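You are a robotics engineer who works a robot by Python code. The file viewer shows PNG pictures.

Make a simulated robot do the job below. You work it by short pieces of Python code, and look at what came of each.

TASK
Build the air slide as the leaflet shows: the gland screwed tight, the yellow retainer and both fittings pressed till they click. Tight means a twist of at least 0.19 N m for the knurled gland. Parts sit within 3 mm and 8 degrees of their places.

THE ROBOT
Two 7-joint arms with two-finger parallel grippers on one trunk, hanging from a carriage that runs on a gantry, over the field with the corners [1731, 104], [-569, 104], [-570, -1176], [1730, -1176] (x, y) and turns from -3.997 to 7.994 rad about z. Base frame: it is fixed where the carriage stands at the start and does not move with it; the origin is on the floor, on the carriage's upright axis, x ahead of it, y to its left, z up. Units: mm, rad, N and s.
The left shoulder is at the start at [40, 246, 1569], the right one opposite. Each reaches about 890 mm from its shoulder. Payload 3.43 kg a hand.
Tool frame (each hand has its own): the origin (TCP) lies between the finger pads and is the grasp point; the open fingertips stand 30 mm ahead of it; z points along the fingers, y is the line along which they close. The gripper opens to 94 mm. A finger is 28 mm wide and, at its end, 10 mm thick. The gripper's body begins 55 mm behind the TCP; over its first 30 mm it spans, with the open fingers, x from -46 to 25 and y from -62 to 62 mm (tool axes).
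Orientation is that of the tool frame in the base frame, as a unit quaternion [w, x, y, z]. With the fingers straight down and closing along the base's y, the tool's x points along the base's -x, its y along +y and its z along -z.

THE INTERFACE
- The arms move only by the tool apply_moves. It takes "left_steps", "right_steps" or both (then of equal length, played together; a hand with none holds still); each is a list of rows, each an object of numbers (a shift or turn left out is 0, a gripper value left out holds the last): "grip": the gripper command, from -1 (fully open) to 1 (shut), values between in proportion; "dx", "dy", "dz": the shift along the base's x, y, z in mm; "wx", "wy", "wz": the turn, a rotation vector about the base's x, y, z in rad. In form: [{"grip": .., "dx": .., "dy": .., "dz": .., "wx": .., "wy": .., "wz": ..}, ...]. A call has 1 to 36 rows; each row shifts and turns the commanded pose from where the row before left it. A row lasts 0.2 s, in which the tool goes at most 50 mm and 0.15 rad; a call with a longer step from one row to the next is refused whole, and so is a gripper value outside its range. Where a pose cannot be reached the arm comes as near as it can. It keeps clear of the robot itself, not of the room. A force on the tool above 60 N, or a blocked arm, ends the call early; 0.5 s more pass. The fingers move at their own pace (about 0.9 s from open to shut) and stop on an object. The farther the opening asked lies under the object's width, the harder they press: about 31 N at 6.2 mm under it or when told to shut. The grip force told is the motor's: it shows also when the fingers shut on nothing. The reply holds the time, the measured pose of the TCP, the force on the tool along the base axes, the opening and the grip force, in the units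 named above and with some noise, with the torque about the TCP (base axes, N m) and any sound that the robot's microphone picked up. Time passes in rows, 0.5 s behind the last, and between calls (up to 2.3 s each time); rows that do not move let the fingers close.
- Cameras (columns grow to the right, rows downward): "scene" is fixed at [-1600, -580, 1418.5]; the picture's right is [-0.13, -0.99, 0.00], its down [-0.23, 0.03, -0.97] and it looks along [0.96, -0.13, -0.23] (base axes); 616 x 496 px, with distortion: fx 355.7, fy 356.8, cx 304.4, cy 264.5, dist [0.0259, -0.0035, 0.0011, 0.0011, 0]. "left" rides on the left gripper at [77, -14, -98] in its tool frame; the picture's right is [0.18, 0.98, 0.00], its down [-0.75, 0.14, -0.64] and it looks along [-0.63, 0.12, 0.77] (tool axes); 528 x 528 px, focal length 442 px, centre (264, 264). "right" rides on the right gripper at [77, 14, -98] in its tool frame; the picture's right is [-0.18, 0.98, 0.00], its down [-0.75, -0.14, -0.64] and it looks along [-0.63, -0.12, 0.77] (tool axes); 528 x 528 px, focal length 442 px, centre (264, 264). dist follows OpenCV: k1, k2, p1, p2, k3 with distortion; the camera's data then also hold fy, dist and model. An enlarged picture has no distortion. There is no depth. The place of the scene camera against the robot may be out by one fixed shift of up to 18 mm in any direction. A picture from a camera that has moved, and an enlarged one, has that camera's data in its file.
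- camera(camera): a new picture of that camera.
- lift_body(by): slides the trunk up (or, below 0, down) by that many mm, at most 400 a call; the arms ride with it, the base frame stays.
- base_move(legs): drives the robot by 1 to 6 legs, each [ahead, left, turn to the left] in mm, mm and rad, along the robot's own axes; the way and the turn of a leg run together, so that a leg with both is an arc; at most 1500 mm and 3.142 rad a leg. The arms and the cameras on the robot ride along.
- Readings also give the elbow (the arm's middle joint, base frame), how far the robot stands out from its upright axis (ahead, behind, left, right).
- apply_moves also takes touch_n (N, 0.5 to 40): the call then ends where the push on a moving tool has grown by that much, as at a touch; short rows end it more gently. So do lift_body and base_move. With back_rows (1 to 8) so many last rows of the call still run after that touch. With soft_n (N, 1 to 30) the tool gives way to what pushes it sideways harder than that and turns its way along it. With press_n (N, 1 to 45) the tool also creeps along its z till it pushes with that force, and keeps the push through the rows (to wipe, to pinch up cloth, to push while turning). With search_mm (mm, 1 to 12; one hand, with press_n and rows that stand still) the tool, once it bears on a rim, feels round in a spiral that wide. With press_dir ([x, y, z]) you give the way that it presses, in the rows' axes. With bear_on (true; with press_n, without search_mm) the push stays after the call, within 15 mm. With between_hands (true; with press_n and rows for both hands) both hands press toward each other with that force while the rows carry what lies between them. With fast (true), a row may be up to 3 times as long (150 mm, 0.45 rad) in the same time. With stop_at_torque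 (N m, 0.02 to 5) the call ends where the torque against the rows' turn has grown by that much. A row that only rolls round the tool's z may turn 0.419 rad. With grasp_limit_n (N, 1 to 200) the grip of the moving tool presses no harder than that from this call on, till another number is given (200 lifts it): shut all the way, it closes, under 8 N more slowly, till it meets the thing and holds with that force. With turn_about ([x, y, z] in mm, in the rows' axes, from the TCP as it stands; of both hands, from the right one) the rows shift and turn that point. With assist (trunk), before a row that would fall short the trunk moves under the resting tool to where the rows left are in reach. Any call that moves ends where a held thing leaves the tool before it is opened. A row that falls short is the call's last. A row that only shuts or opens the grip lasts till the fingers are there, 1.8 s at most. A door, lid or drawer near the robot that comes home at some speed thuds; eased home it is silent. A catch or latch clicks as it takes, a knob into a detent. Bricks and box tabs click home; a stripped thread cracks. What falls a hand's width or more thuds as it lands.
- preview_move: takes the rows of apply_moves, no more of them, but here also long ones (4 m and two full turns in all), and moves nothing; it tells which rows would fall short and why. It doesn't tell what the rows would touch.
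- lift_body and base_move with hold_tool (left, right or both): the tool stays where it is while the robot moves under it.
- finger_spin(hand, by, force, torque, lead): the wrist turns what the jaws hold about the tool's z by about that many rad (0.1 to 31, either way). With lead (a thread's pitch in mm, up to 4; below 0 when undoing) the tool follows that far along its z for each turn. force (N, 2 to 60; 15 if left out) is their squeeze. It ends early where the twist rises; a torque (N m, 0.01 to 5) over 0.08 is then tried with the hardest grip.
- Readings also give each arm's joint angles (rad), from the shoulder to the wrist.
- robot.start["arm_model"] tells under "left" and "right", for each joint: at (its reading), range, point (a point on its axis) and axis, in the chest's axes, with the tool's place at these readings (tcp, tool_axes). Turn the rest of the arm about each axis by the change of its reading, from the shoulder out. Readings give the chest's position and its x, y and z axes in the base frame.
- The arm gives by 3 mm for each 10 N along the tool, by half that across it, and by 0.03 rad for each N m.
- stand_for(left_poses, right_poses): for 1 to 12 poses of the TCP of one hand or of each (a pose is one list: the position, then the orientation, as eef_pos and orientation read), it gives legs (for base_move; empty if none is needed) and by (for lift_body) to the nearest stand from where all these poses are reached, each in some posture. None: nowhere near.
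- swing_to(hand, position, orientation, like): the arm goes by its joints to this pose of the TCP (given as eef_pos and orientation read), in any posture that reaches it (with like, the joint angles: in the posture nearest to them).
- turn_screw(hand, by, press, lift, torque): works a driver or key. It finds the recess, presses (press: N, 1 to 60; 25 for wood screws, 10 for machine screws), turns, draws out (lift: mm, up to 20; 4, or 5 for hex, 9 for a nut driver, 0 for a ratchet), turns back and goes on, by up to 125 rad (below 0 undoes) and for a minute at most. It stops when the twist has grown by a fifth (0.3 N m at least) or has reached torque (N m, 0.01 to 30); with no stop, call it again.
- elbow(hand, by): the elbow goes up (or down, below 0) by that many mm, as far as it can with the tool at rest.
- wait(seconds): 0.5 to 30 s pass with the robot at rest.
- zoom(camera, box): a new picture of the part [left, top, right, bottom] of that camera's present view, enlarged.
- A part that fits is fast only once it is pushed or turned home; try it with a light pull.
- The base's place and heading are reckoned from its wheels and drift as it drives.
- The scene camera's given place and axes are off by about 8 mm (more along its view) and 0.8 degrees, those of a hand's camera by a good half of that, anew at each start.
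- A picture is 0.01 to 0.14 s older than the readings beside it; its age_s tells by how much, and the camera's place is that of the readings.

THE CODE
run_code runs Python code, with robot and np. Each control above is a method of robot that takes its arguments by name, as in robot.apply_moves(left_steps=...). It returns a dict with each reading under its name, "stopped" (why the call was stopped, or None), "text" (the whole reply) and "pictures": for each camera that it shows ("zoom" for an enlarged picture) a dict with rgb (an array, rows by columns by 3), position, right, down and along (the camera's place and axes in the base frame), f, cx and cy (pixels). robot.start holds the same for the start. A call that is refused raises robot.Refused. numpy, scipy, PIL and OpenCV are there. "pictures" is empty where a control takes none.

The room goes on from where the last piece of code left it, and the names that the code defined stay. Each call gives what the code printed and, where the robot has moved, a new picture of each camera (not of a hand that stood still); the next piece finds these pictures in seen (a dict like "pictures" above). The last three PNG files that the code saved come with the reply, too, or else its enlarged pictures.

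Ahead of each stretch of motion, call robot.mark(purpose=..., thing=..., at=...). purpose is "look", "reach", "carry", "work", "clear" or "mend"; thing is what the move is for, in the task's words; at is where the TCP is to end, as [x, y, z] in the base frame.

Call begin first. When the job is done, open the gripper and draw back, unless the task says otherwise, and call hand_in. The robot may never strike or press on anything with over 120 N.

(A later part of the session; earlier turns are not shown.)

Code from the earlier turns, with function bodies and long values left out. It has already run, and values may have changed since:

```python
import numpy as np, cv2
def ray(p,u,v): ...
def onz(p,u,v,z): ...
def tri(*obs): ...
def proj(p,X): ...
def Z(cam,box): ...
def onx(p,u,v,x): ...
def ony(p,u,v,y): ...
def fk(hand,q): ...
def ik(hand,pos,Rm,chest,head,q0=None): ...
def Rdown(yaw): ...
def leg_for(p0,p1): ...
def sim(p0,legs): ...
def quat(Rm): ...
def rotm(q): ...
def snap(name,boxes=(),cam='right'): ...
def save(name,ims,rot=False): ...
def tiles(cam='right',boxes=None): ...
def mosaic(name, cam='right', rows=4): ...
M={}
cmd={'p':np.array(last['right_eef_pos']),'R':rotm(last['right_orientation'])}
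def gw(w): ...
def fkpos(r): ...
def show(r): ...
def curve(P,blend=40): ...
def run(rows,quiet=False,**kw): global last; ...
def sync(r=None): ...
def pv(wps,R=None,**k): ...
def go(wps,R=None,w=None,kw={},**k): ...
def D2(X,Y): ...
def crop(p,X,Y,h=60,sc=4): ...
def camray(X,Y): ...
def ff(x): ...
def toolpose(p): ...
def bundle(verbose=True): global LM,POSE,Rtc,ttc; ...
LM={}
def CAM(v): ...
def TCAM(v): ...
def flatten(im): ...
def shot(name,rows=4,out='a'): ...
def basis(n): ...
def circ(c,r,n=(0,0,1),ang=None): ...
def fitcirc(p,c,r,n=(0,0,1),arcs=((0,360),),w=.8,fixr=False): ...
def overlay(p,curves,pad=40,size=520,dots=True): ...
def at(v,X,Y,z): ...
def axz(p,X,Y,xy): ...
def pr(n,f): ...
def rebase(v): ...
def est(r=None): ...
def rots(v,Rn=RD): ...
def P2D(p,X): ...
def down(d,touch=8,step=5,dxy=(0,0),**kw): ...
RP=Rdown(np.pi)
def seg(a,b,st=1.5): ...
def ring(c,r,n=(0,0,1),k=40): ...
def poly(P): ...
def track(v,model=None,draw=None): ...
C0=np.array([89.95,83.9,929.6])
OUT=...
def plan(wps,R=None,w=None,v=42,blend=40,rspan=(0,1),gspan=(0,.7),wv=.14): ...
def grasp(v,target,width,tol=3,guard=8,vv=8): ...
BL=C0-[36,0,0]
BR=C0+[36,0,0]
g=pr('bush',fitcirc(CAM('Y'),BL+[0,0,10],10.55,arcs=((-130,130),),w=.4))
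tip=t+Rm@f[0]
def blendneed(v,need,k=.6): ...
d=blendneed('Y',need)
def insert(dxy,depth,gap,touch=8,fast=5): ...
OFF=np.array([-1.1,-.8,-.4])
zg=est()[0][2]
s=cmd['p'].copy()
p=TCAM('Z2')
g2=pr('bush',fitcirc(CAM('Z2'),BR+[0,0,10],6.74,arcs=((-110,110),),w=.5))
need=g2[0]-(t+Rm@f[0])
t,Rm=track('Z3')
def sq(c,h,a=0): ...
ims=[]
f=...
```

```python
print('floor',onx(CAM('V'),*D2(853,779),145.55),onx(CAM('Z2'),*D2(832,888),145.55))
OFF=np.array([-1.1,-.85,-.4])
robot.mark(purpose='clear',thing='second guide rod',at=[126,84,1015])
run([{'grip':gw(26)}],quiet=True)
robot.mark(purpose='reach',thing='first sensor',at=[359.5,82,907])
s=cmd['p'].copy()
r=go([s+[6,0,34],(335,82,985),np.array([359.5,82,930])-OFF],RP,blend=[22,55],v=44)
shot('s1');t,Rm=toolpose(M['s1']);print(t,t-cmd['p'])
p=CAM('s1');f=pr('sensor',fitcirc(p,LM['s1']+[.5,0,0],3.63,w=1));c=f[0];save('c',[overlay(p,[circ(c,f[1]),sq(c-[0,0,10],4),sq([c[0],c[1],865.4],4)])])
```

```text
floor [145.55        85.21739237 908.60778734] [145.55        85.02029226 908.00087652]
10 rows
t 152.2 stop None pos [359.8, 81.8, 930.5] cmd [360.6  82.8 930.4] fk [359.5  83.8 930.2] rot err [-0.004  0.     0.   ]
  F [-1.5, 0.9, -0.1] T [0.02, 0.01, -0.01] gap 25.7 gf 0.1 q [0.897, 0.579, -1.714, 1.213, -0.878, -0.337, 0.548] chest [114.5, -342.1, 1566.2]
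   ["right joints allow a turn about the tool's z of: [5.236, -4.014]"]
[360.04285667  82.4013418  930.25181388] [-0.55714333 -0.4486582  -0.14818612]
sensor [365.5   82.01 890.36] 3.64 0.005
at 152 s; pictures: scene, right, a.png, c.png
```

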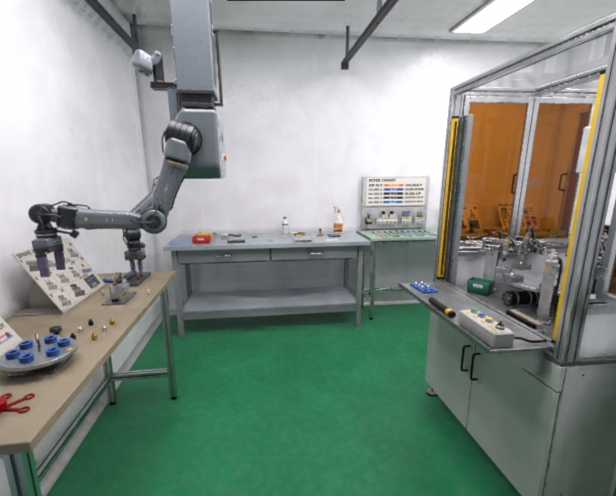

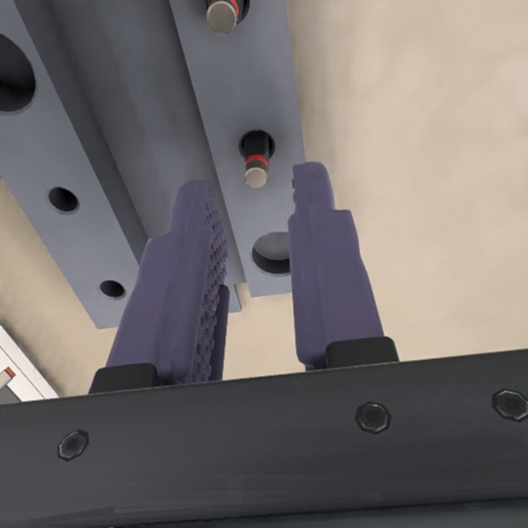

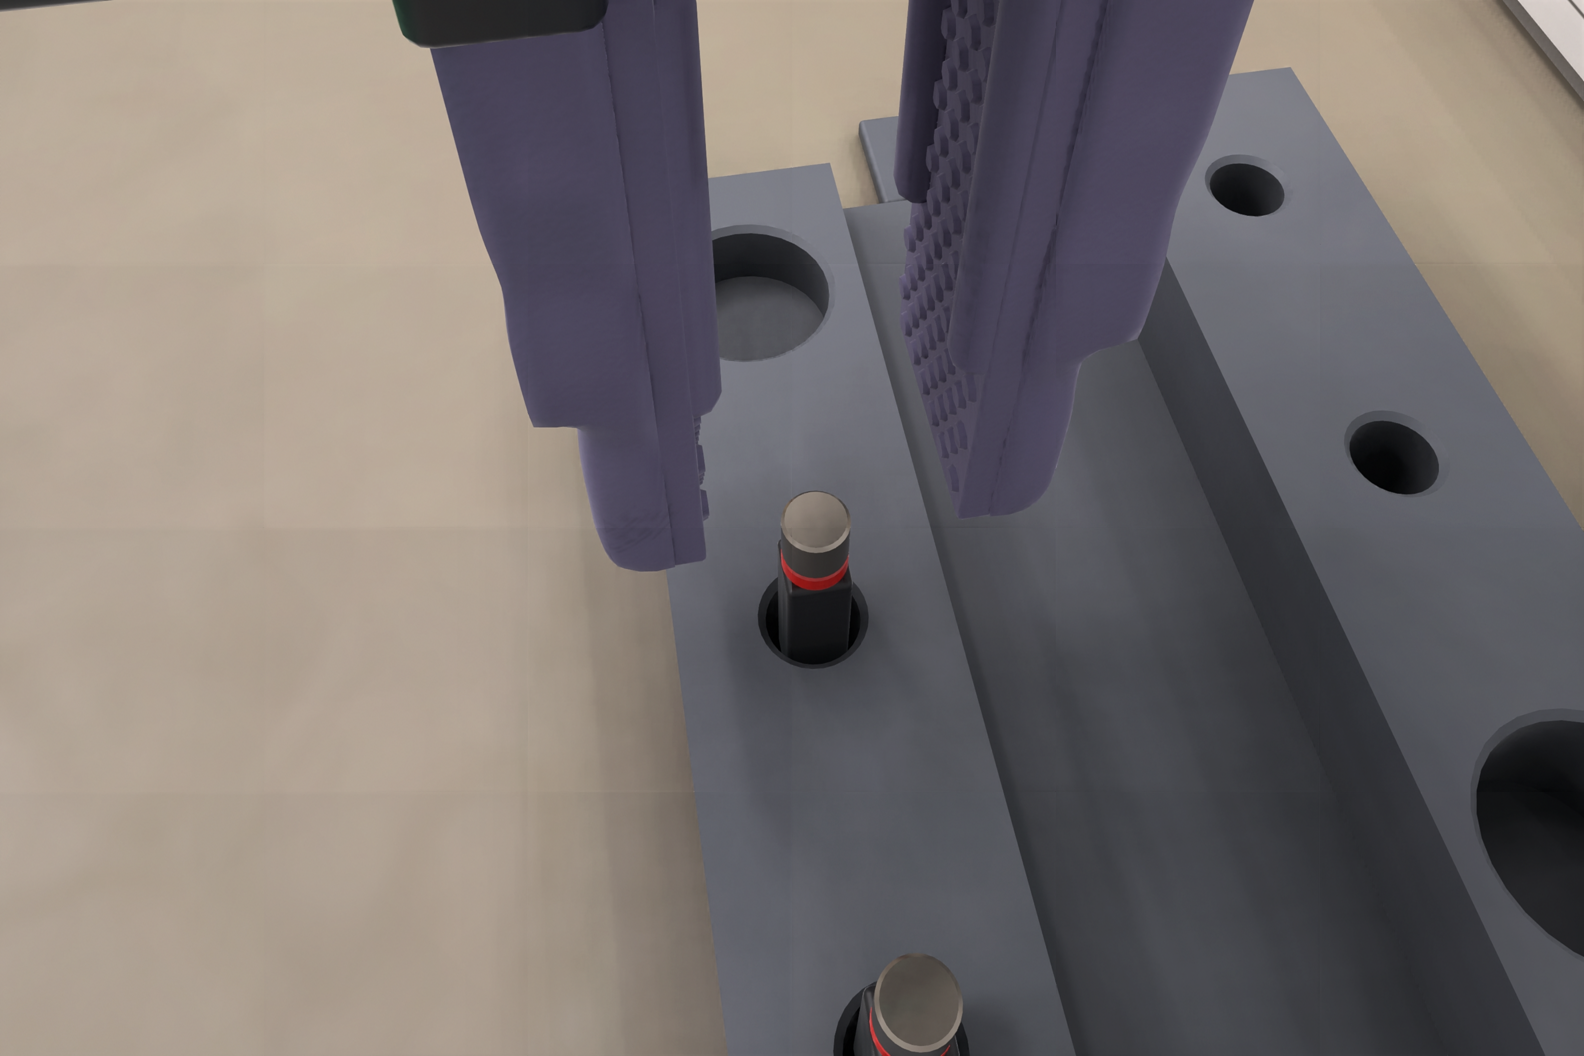

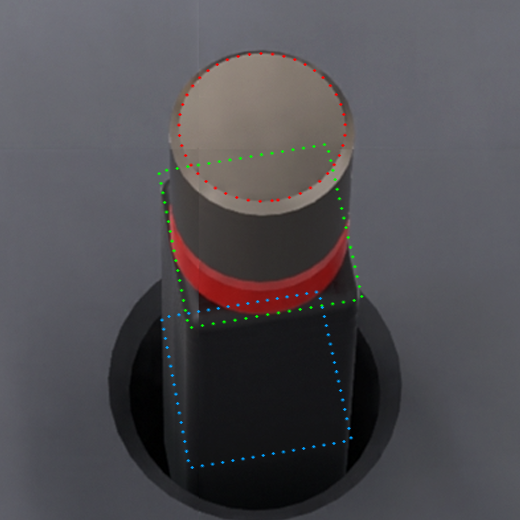

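```python
r=grasp('s1',(c[0]-5,c[1],906.7),8);zg=est()[0][2]
PL=C0-[60,0,0];PR=C0+[60,0,0]
robot.mark(purpose='carry',thing='first sensor',at=[25,83.9,961.5])
s=cmd['p'].copy()
r=go([s+[0,0,60],(170,42,1003),(28,42,1003),PL+[-5,0,63]-OFF],blend=[38,60,34],v=44)
MODEL=np.vstack([OUT,ring(C0+[0,0,14],17.6)]+[poly([P+[x*5.4,y*5.4,0] for x,y in((1,1),(-1,1),(-1,-1),(1,-1))]) for P in(PL,PR)])
shot('s1b');t,Rm=track('s1b');save('b',[Z('scene',[90,255,140,295])])
p=TCAM('s1b');f=pr('top in tool',fitcirc(p,(5,0,zg-890.35),3.63,arcs=((170,370),),w=.8));ct=f[0]
save('c',[overlay(p,[circ(ct,f[1]),sq(ct+[0,0,10],4),sq(ct+[0,0,37],4)]),overlay(CAM('s1b'),[sq(PL,5.4),sq(PL,8)])])
print('need',PL-(t+Rm@(ct+[0,0,37])))
```

```text
6 rows
t 153.7 stop None pos [360.0, 80.9, 906.5] cmd [361.1  82.5 906.8] fk [361.3  81.2 906.5] rot err [-0.004  0.    -0.002]
  F [0.2, 0.8, -0.7] T [-0.01, 0.0, 0.05] gap 25.7 gf 0.1 q [0.862, 0.538, -1.724, 1.121, -0.831, -0.314, 0.506] chest [114.5, -342.1, 1566.2]
   ["right joints allow a turn about the tool's z of: [5.236, -4.014]"]
t 154.7 stop None pos [360.0, 81.0, 906.4] cmd [361.1  82.5 906.8] fk [361.   81.7 906.5] rot err [-0.002  0.    -0.002]
  F [-0.7, 0.3, 0.3] T [0.01, -0.02, 0.06] gap 7.1 gf 30.7 q [0.862, 0.538, -1.724, 1.121, -0.829, -0.314, 0.506] chest [114.5, -342.1, 1566.2]
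   ['right_mean force: [0.21, 0.04, -0.2]', "right joints allow a turn about the tool's z of: [5.236, -4.014]"]
13 rows
t 157.8 stop None pos [24.8, 84.6, 993.1] cmd [ 26.1  84.8 993. ] fk [ 25.5  85.2 992.9] rot err [-0.004  0.     0.   ]
  F [0.5, 0.2, -0.7] T [0.01, 0.0, -0.01] gap 7.1 gf 31.2 q [0.948, -0.232, -1.644, 0.695, -1.131, -0.433, 0.846] chest [114.5, -342.1, 1566.9]
   ["right joints allow a turn about the tool's z of: [3.142, -4.538]"]
track s1b [ 25.07  84.59 992.19] d [-0.37  0.33 -0.31] [0.1 0.1 0.1] n 87 / 96 minus cmd [-0.98 -0.16 -0.81] rot [-3.7 -0.8  1.2]
top in tool [ 4.92 -0.18 16.15] 3.58 0.056
need [-0.08053348 -0.68764587 -9.44605107]
at 158 s; pictures: scene, right, a.png, b.png, c.png
```

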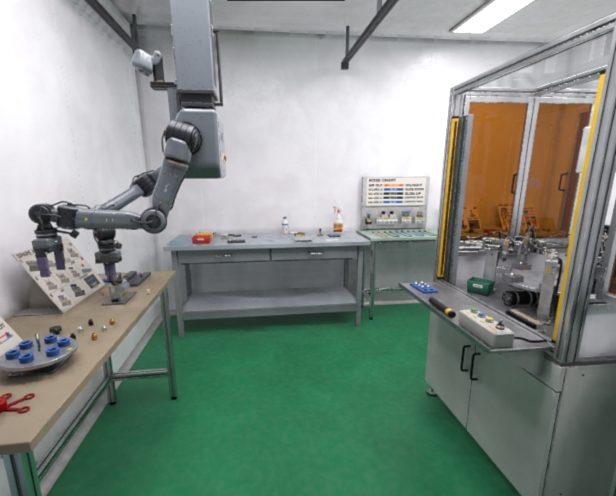

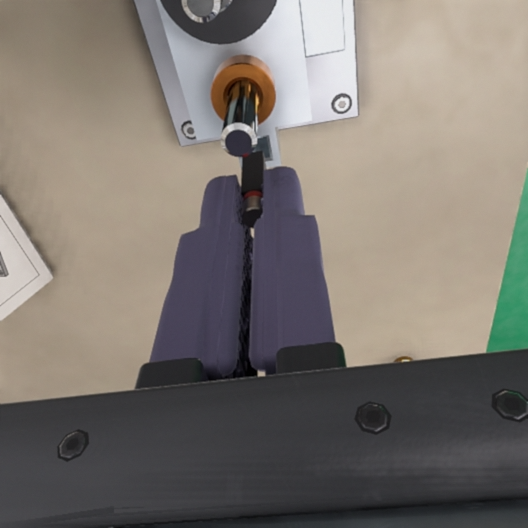

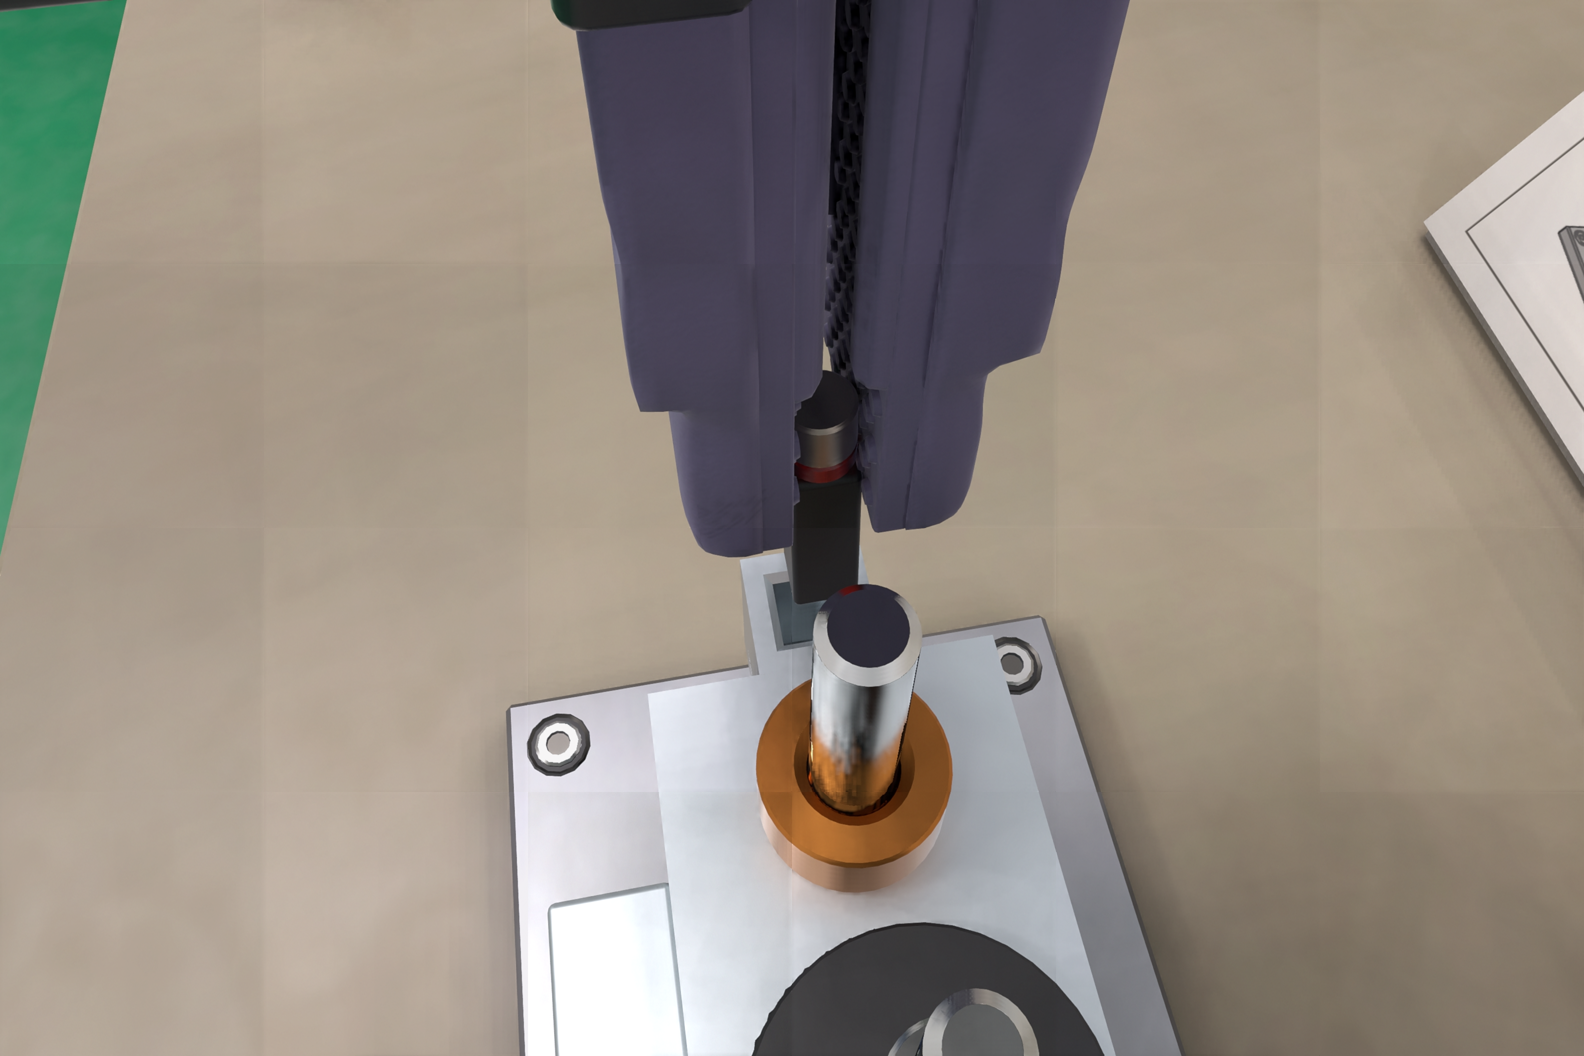

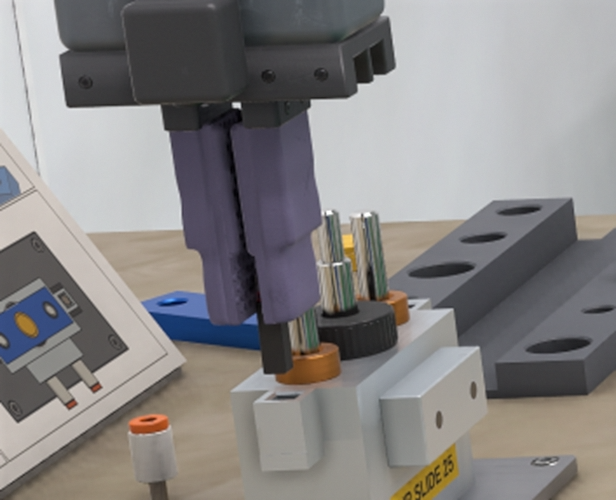

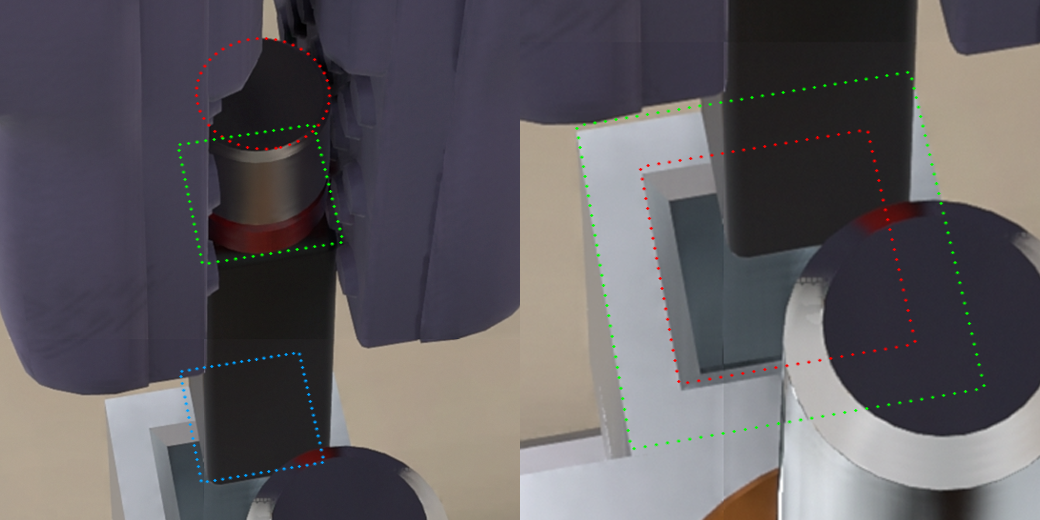

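```python
r=insert((0.25,-0.7),35,9,fast=4)
shot('s1c');t,Rm=track('s1c');save('b',[Z('scene',[95,262,135,294])])
```

```text
t 160.4 stop stopped in row 10 (right hand): the force on the tool changed by as much as was asked; the commanded pose now lies on the row's line, as far along as the tool got pos [25.0, 83.2, 962.1] cmd [ 26.3  84.  958. ] fk [ 25.5  84.5 963.8] rot err [-0.004 -0.002  0.   ]
  F [0.1, -0.5, 0.6] T [0.01, 0.01, -0.02] gap 7.1 gf 31.0 q [0.902, -0.304, -1.676, 0.513, -1.047, -0.389, 0.74] chest [114.5, -342.1, 1566.9]
   ["right joints allow a turn about the tool's z of: [3.142, -4.363]", "stopped in row 10 (right hand): the force on the tool changed by as much as was asked; the commanded pose now lies on the row's line, as far along as the tool got"]
  est [ 25.33  84.07 963.22]
track s1c [ 24.89  83.58 962.85] d [-0.4  -0.16  0.12] [-0.   0.2 -0.3] n 69 / 96 minus cmd [-1.41 -0.47 -0.48] rot [-2.6 -2.   1.6]
at 160 s; pictures: scene, right, a.png, b.png
```

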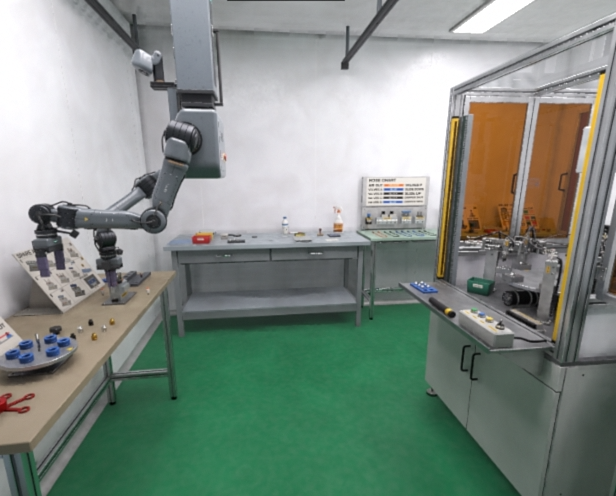

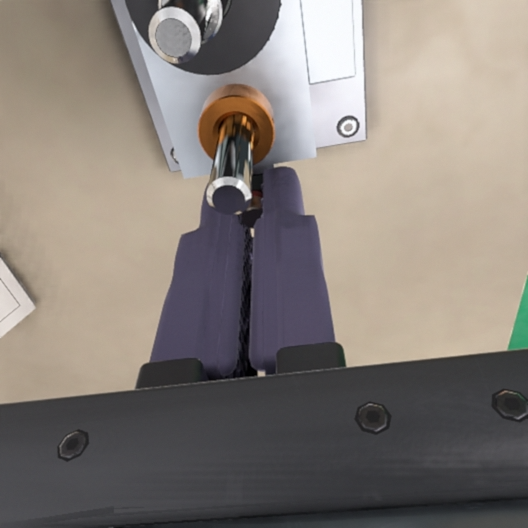

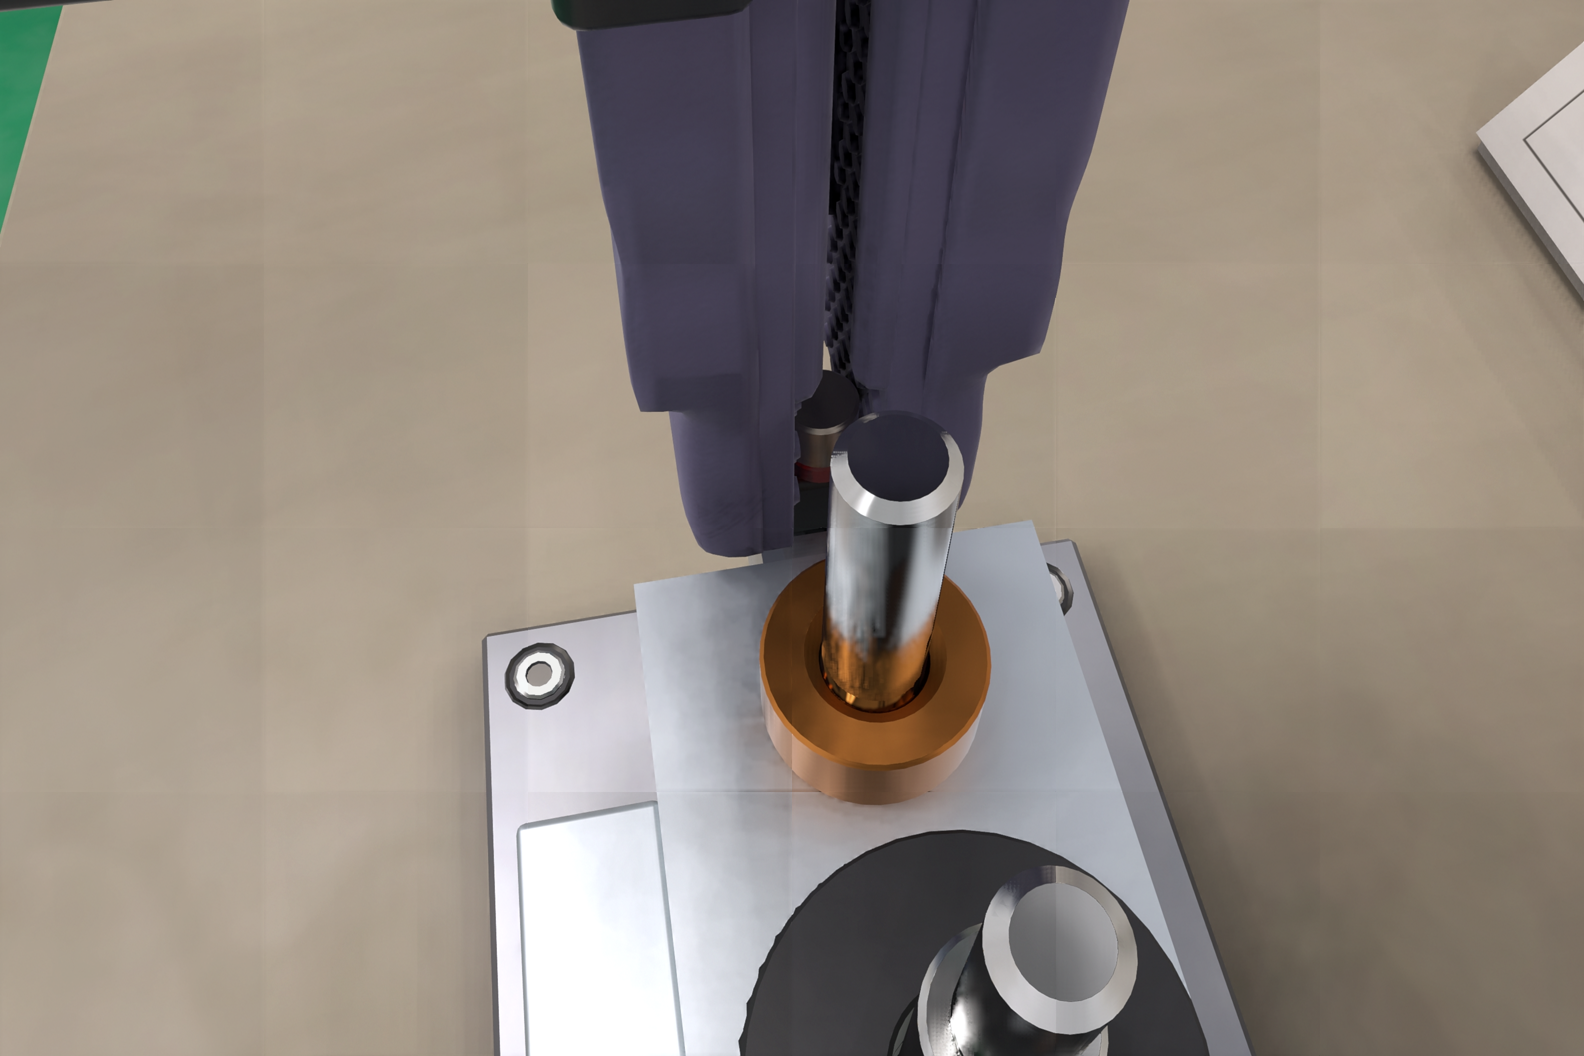

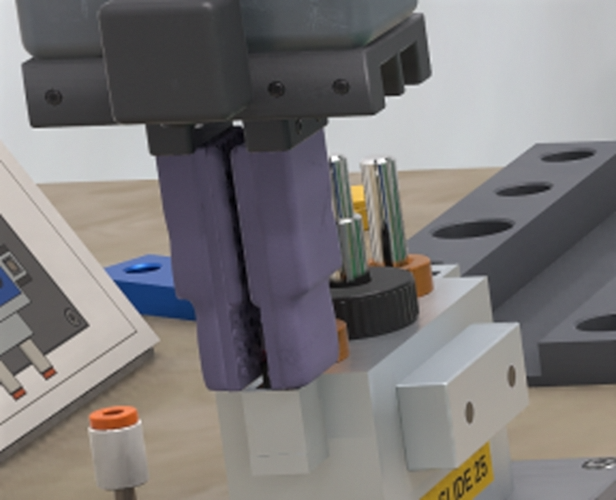

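```python
OFF=np.array([-1.1,-.7,-.4])
robot.mark(purpose='clear',thing='first sensor',at=[25,84,1030])
run([{'grip':gw(26)}],quiet=True)
robot.mark(purpose='reach',thing='second sensor',at=[420,82,907])
s=cmd['p'].copy()
r=go([s+[-1,0,72],(150,84,1028),(400,82,985),np.array([420,82,930])-OFF],RP,blend=[30,40,55],v=46)
shot('s2',out='d');t,Rm=toolpose(M['s2']);print(t,t-cmd['p']);zz=Z('scene',[98,262,138,294])
p=CAM('s2');f=pr('sensor',fitcirc(p,LM['s2']+[.6,0,0],3.63,w=1));c=f[0]
assert abs(f[1]-3.63)<.1 and f[2]<.06
r=grasp('s2',(c[0]+5,c[1],906.7),8);zg=est()[0][2]
robot.mark(purpose='carry',thing='second sensor',at=[155,83.9,963])
s=cmd['p'].copy()
r=go([s+[0,0,60],(200,83,1003),PR+[5,0,63]-OFF],blend=[38,40],v=44)
shot('s2b');t,Rm=track('s2b');save('b',[zz,Z('scene',[95,255,145,295])])
p=TCAM('s2b');f=pr('top in tool',fitcirc(p,(-5,0,zg-890.35),3.63,arcs=((170,370),),w=.8));ct=f[0]
save('c',[overlay(p,[circ(ct,f[1]),sq(ct+[0,0,10],4),sq(ct+[0,0,37],4)]),overlay(CAM('s2b'),[sq(PR,5.4),sq(PR,8)])])
print('need',PR-(t+Rm@(ct+[0,0,37])))
```

```text
14 rows
t 164.1 stop None pos [419.8, 82.6, 929.9] cmd [421.1  82.7 930.4] fk [419.1  83.6 930.6] rot err [-0.004  0.     0.   ]
  F [0.7, 0.4, -1.3] T [-0.05, 0.02, -0.04] gap 25.9 gf 0.1 q [0.862, 0.684, -1.653, 1.199, -0.862, -0.3, 0.421] chest [114.5, -342.1, 1566.7]
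   ["right joints allow a turn about the tool's z of: [5.585, -3.84]"]
[419.65409406  82.65427337 930.17394661] [-1.44590594 -0.04572663 -0.22605339]
sensor [415.52  81.61 890.3 ] 3.93 0.045
Traceback (most recent call last):
  File "code50", line 10, in <module>
    assert abs(f[1]-3.63)<.1 and f[2]<.06
           ^^^^^^^^^^^^^^^^^^^^^^^^^^^^^^
AssertionError
at 164 s; pictures: scene, right, d.png
```

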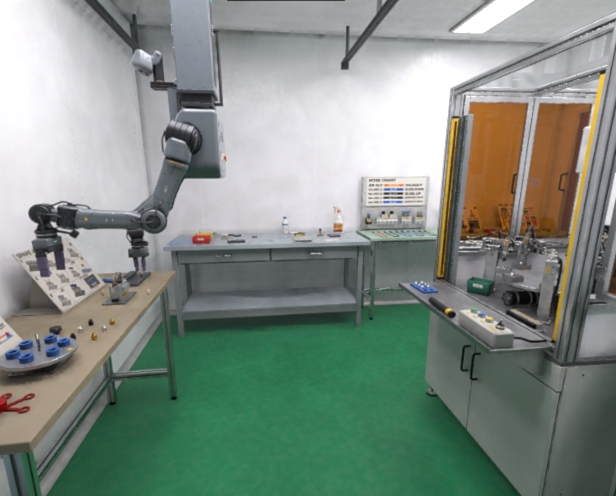

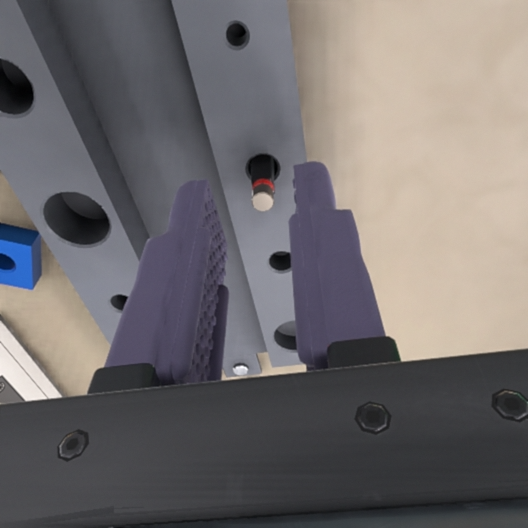

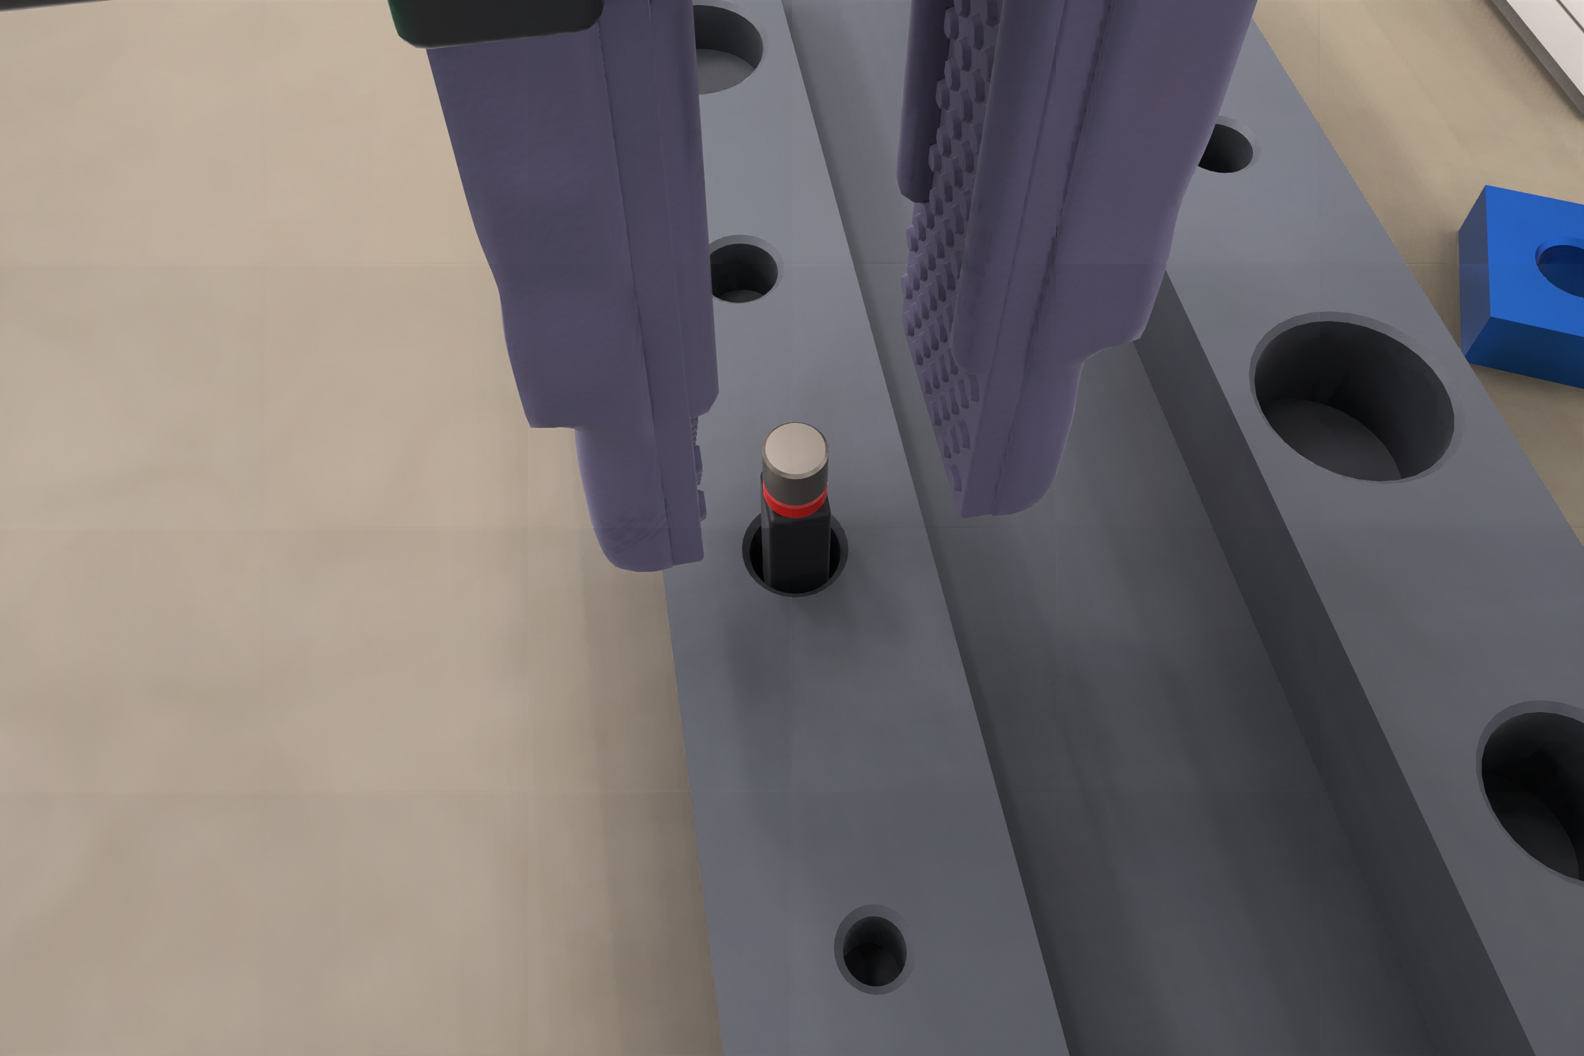

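```python
c=at('s2',795,448,890.3);print(c)
r=grasp('s2',(c[0]+5,c[1]+.3,906.7),8);zg=est()[0][2]
robot.mark(purpose='carry',thing='second sensor',at=[155,83.9,963])
s=cmd['p'].copy()
r=go([s+[0,0,60],(200,83,1003),PR+[5,0,63]-OFF],blend=[38,40],v=44)
shot('s2b');t,Rm=track('s2b');save('b',[zz,Z('scene',[95,255,145,295])])
p=TCAM('s2b');f=pr('top in tool',fitcirc(p,(-5,0,zg-890.35),3.63,arcs=((170,370),),w=.8));ct=f[0]
save('c',[overlay(p,[circ(ct,f[1]),sq(ct+[0,0,10],4),sq(ct+[0,0,37],4)]),overlay(CAM('s2b'),[sq(PR,5.4),sq(PR,8)])])
print('need',PR-(t+Rm@(ct+[0,0,37])))
```

```text
[415.19438702  81.63793411 890.3       ]
6 rows
t 165.6 stop None pos [421.1, 80.9, 907.1] cmd [421.6  82.  906.9] fk [421.5  81.3 907. ] rot err [-0.004  0.    -0.002]
  F [0.4, -0.1, -0.3] T [-0.01, 0.0, 0.01] gap 25.9 gf 0.0 q [0.829, 0.639, -1.663, 1.105, -0.815, -0.278, 0.38] chest [114.5, -342.2, 1566.7]
   ["right joints allow a turn about the tool's z of: [5.585, -3.84]"]
t 166.4 stop None pos [421.5, 82.9, 906.3] cmd [421.6  82.  906.9] fk [421.2  83.1 907.4] rot err [-0.004  0.     0.   ]
  F [0.0, 0.7, 0.6] T [0.02, 0.02, 0.0] gap 7.0 gf 31.5 q [0.831, 0.637, -1.663, 1.101, -0.815, -0.274, 0.379] chest [114.5, -342.1, 1566.7]
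   ['right_mean force: [0.06, 0.02, -0.21]', "right joints allow a turn about the tool's z of: [5.585, -3.84]"]
11 rows
t 169.1 stop None pos [154.2, 84.0, 991.2] cmd [156.   84.6 993. ] fk [155.1  83.8 993.1] rot err [-0.004  0.    -0.002]
  F [0.2, 0.2, 0.0] T [-0.02, -0.04, 0.0] gap 7.0 gf 30.6 q [0.922, 0.19, -1.571, 1.161, -1.169, -0.52, 0.859] chest [115.2, -343.4, 1567.6]
   ["right joints allow a turn about the tool's z of: [4.712, -4.538]"]
track s2b [154.01  84.12 992.18] d [-0.58  0.42 -0.06] [0.2 0.2 0.4] n 108 / 132 minus cmd [-2.04 -0.48 -0.82] rot [-3.7 -1.2  0.4]
top in tool [-4.44  0.63 16.68] 4.2 0.121
need [ 0.30973186  0.61171004 -8.89697318]
at 169 s; pictures: scene, right, a.png, b.png, c.png
```

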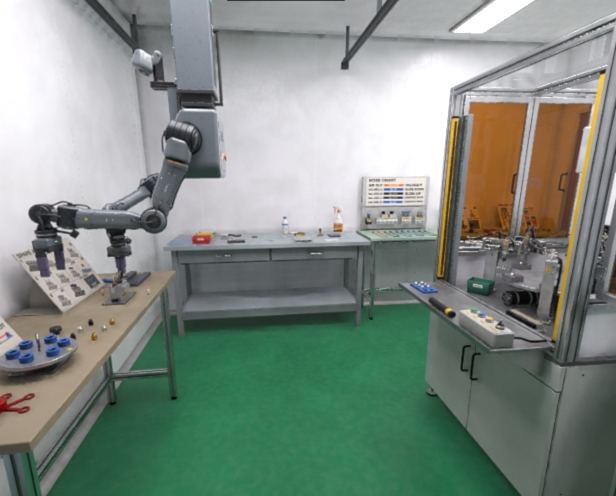

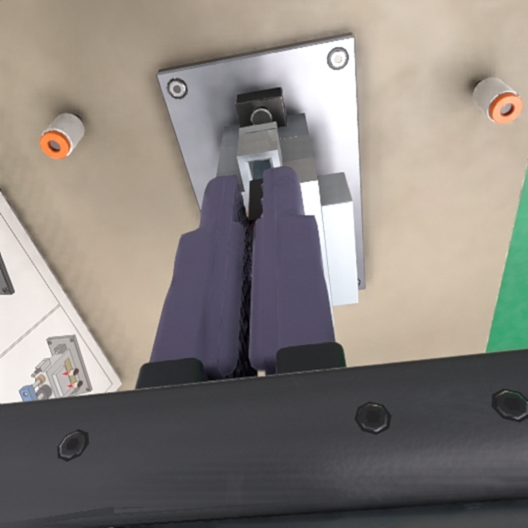

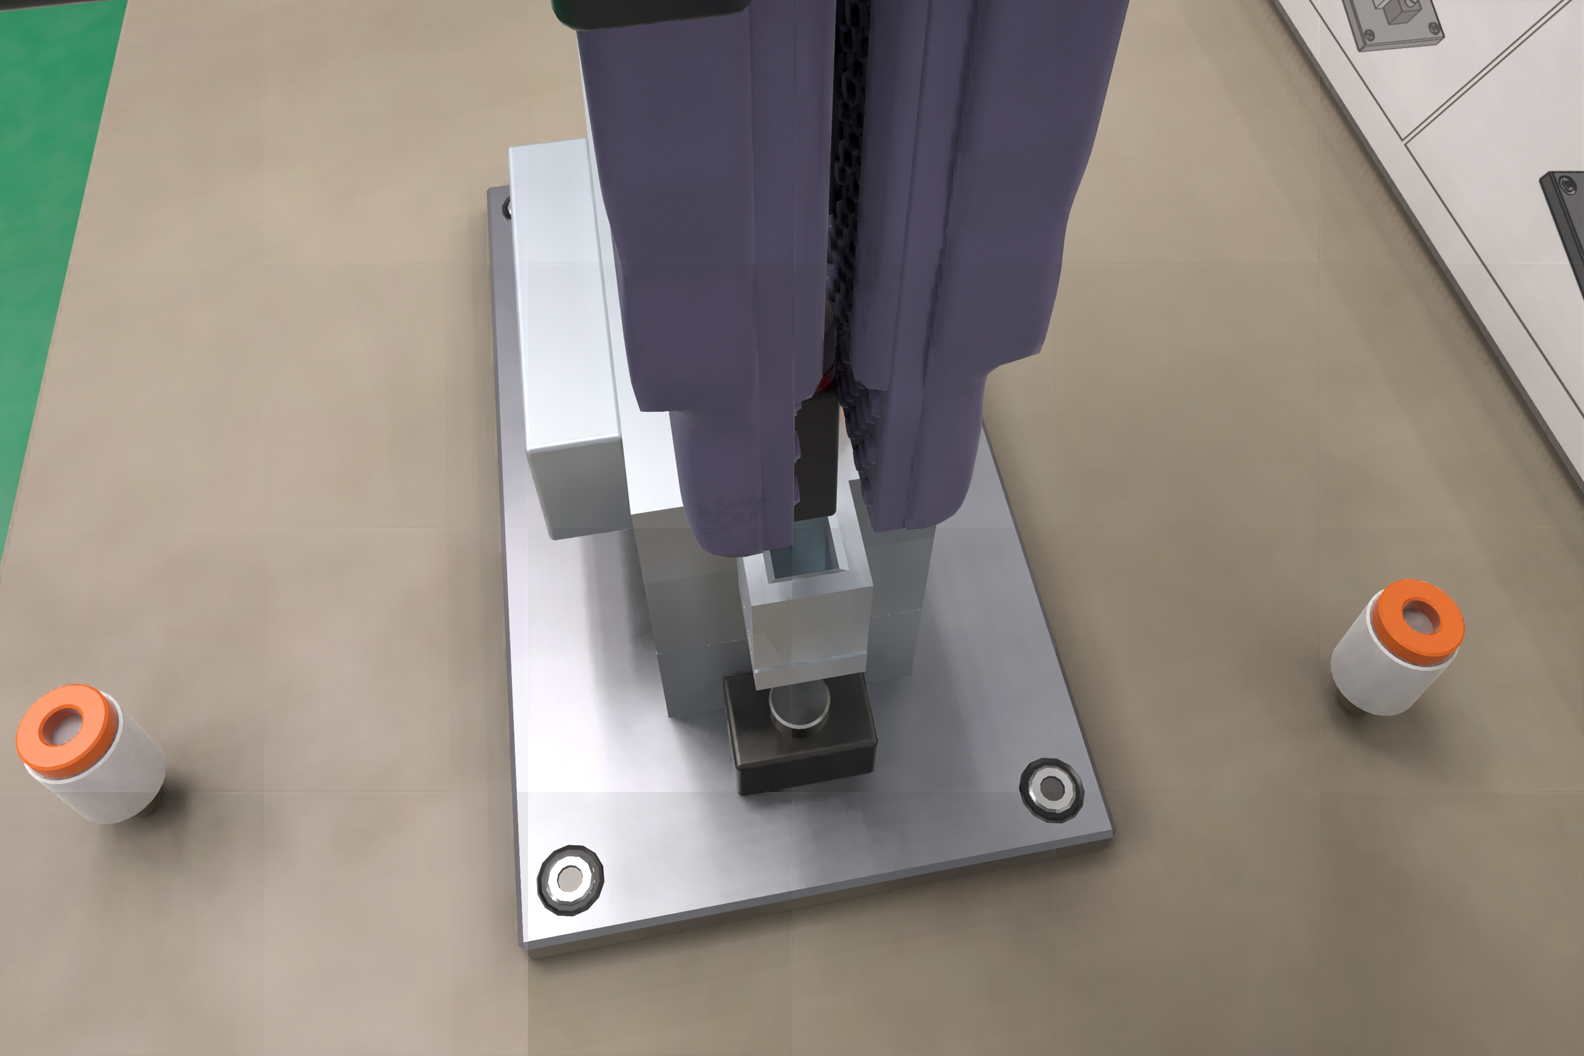

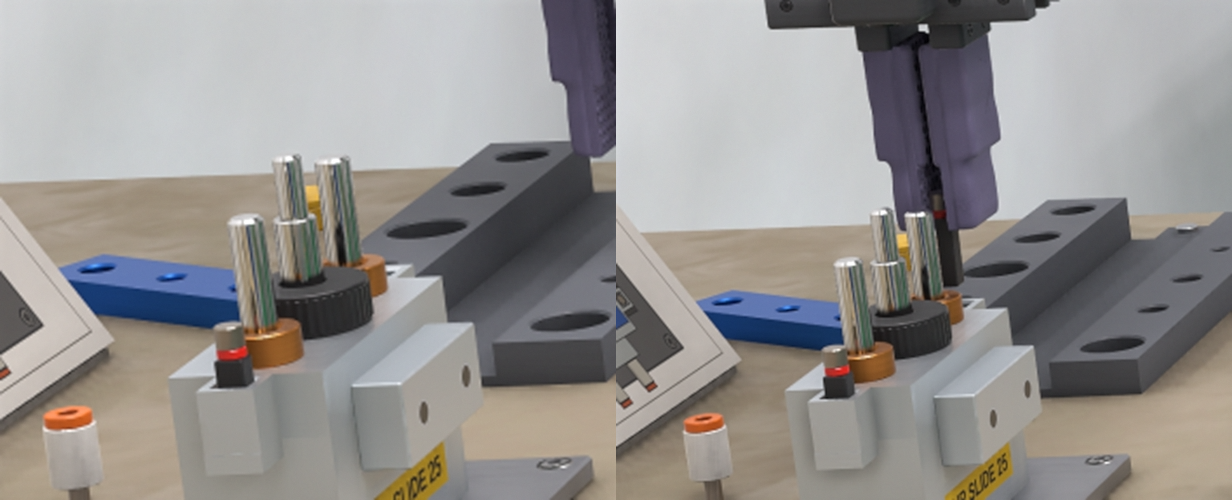

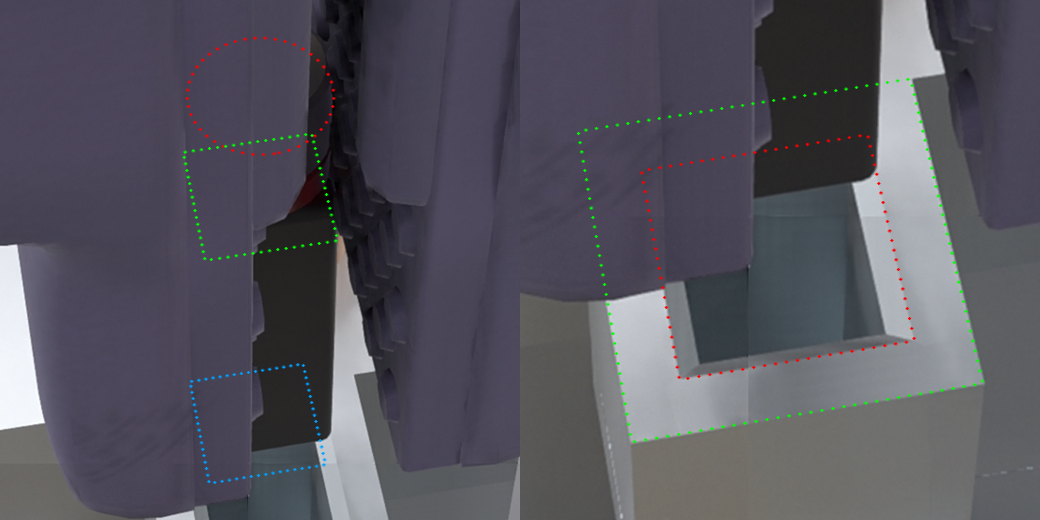

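```python
cn=onz(TCAM('s2b'),*D2(836,515),53.6);cb=cn+[-4,4,0];need=PR-(t+Rm@cb);d=blendneed('s2b',need);print(cb,need,d)
assert np.abs(d).max()<2.6
r=insert(d,33,9,fast=4)
shot('s2c');t,Rm=track('s2c');save('b',[Z('scene',[100,260,140,292])])
for v in 'BC':
    print(v,[at(v,*x,862.8).round(1) for x in {'B':[(1037,180),(1114,197),(1072,407),(983,386),(1069,213),(1053,285)],'C':[(966,147),(1043,163),(992,372),(902,351),(997,179),(977,250)]}[v]])
print([at('s2',*x,862.8).round(1) for x in[(1486,185),(1491,316)]])
print('ret',onz(M['D']|dict(f=441.5,cx=264,cy=264),260,369,866), onz(CAM('D')|dict(f=441.5,cx=264,cy=264),260,369,866))
```

```text
[-6.16386288 -0.12930226 53.6       ] [ 2.03747437 -0.14748392 -8.97181307] [ 1.47422012 -0.01651868]
t 171.6 stop stopped in row 10 (right hand): the force on the tool changed by as much as was asked; the commanded pose now lies on the row's line, as far along as the tool got pos [157.6, 84.9, 963.6] cmd [157.5  84.6 960. ] fk [156.8  84.1 964.9] rot err [-0.004  0.     0.   ]
  F [0.6, -0.3, 0.4] T [-0.01, 0.03, -0.04] gap 7.0 gf 31.3 q [0.89, 0.162, -1.595, 1.065, -1.089, -0.504, 0.78] chest [115.1, -343.4, 1567.6]
   ["right joints allow a turn about the tool's z of: [4.538, -4.363]", "stopped in row 10 (right hand): the force on the tool changed by as much as was asked; the commanded pose now lies on the row's line, as far along as the tool got"]
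  est [157.1   84.38 964.47]
track s2c [156.52  84.19 964.22] d [-0.82  0.04  0.46] [0.  0.1 0.3] n 58 / 71 minus cmd [-1.01 -0.39 -0.35] rot [-2.8  0.3  1.3]
B [array([411.4, 298.6, 862.8]), array([437.1, 285. , 862.8]), array([391.9, 197.4, 862.8]), array([365.4, 210.7, 862.8]), array([418. , 280.2, 862.8]), array([401.6, 248.2, 862.8])]
C [array([411.1, 298.2, 862.8]), array([437. , 285. , 862.8]), array([392.2, 196.8, 862.8]), array([365.5, 210.2, 862.8]), array([418. , 280.1, 862.8]), array([401.5, 248.2, 862.8])]
[array([367.2, 210. , 862.8]), array([393.5, 196.4, 862.8])]
ret [515.34659903 233.14290438 866.        ] [511.57938598 233.4148549  866.        ]
at 172 s; pictures: scene, right, a.png, b.png
```

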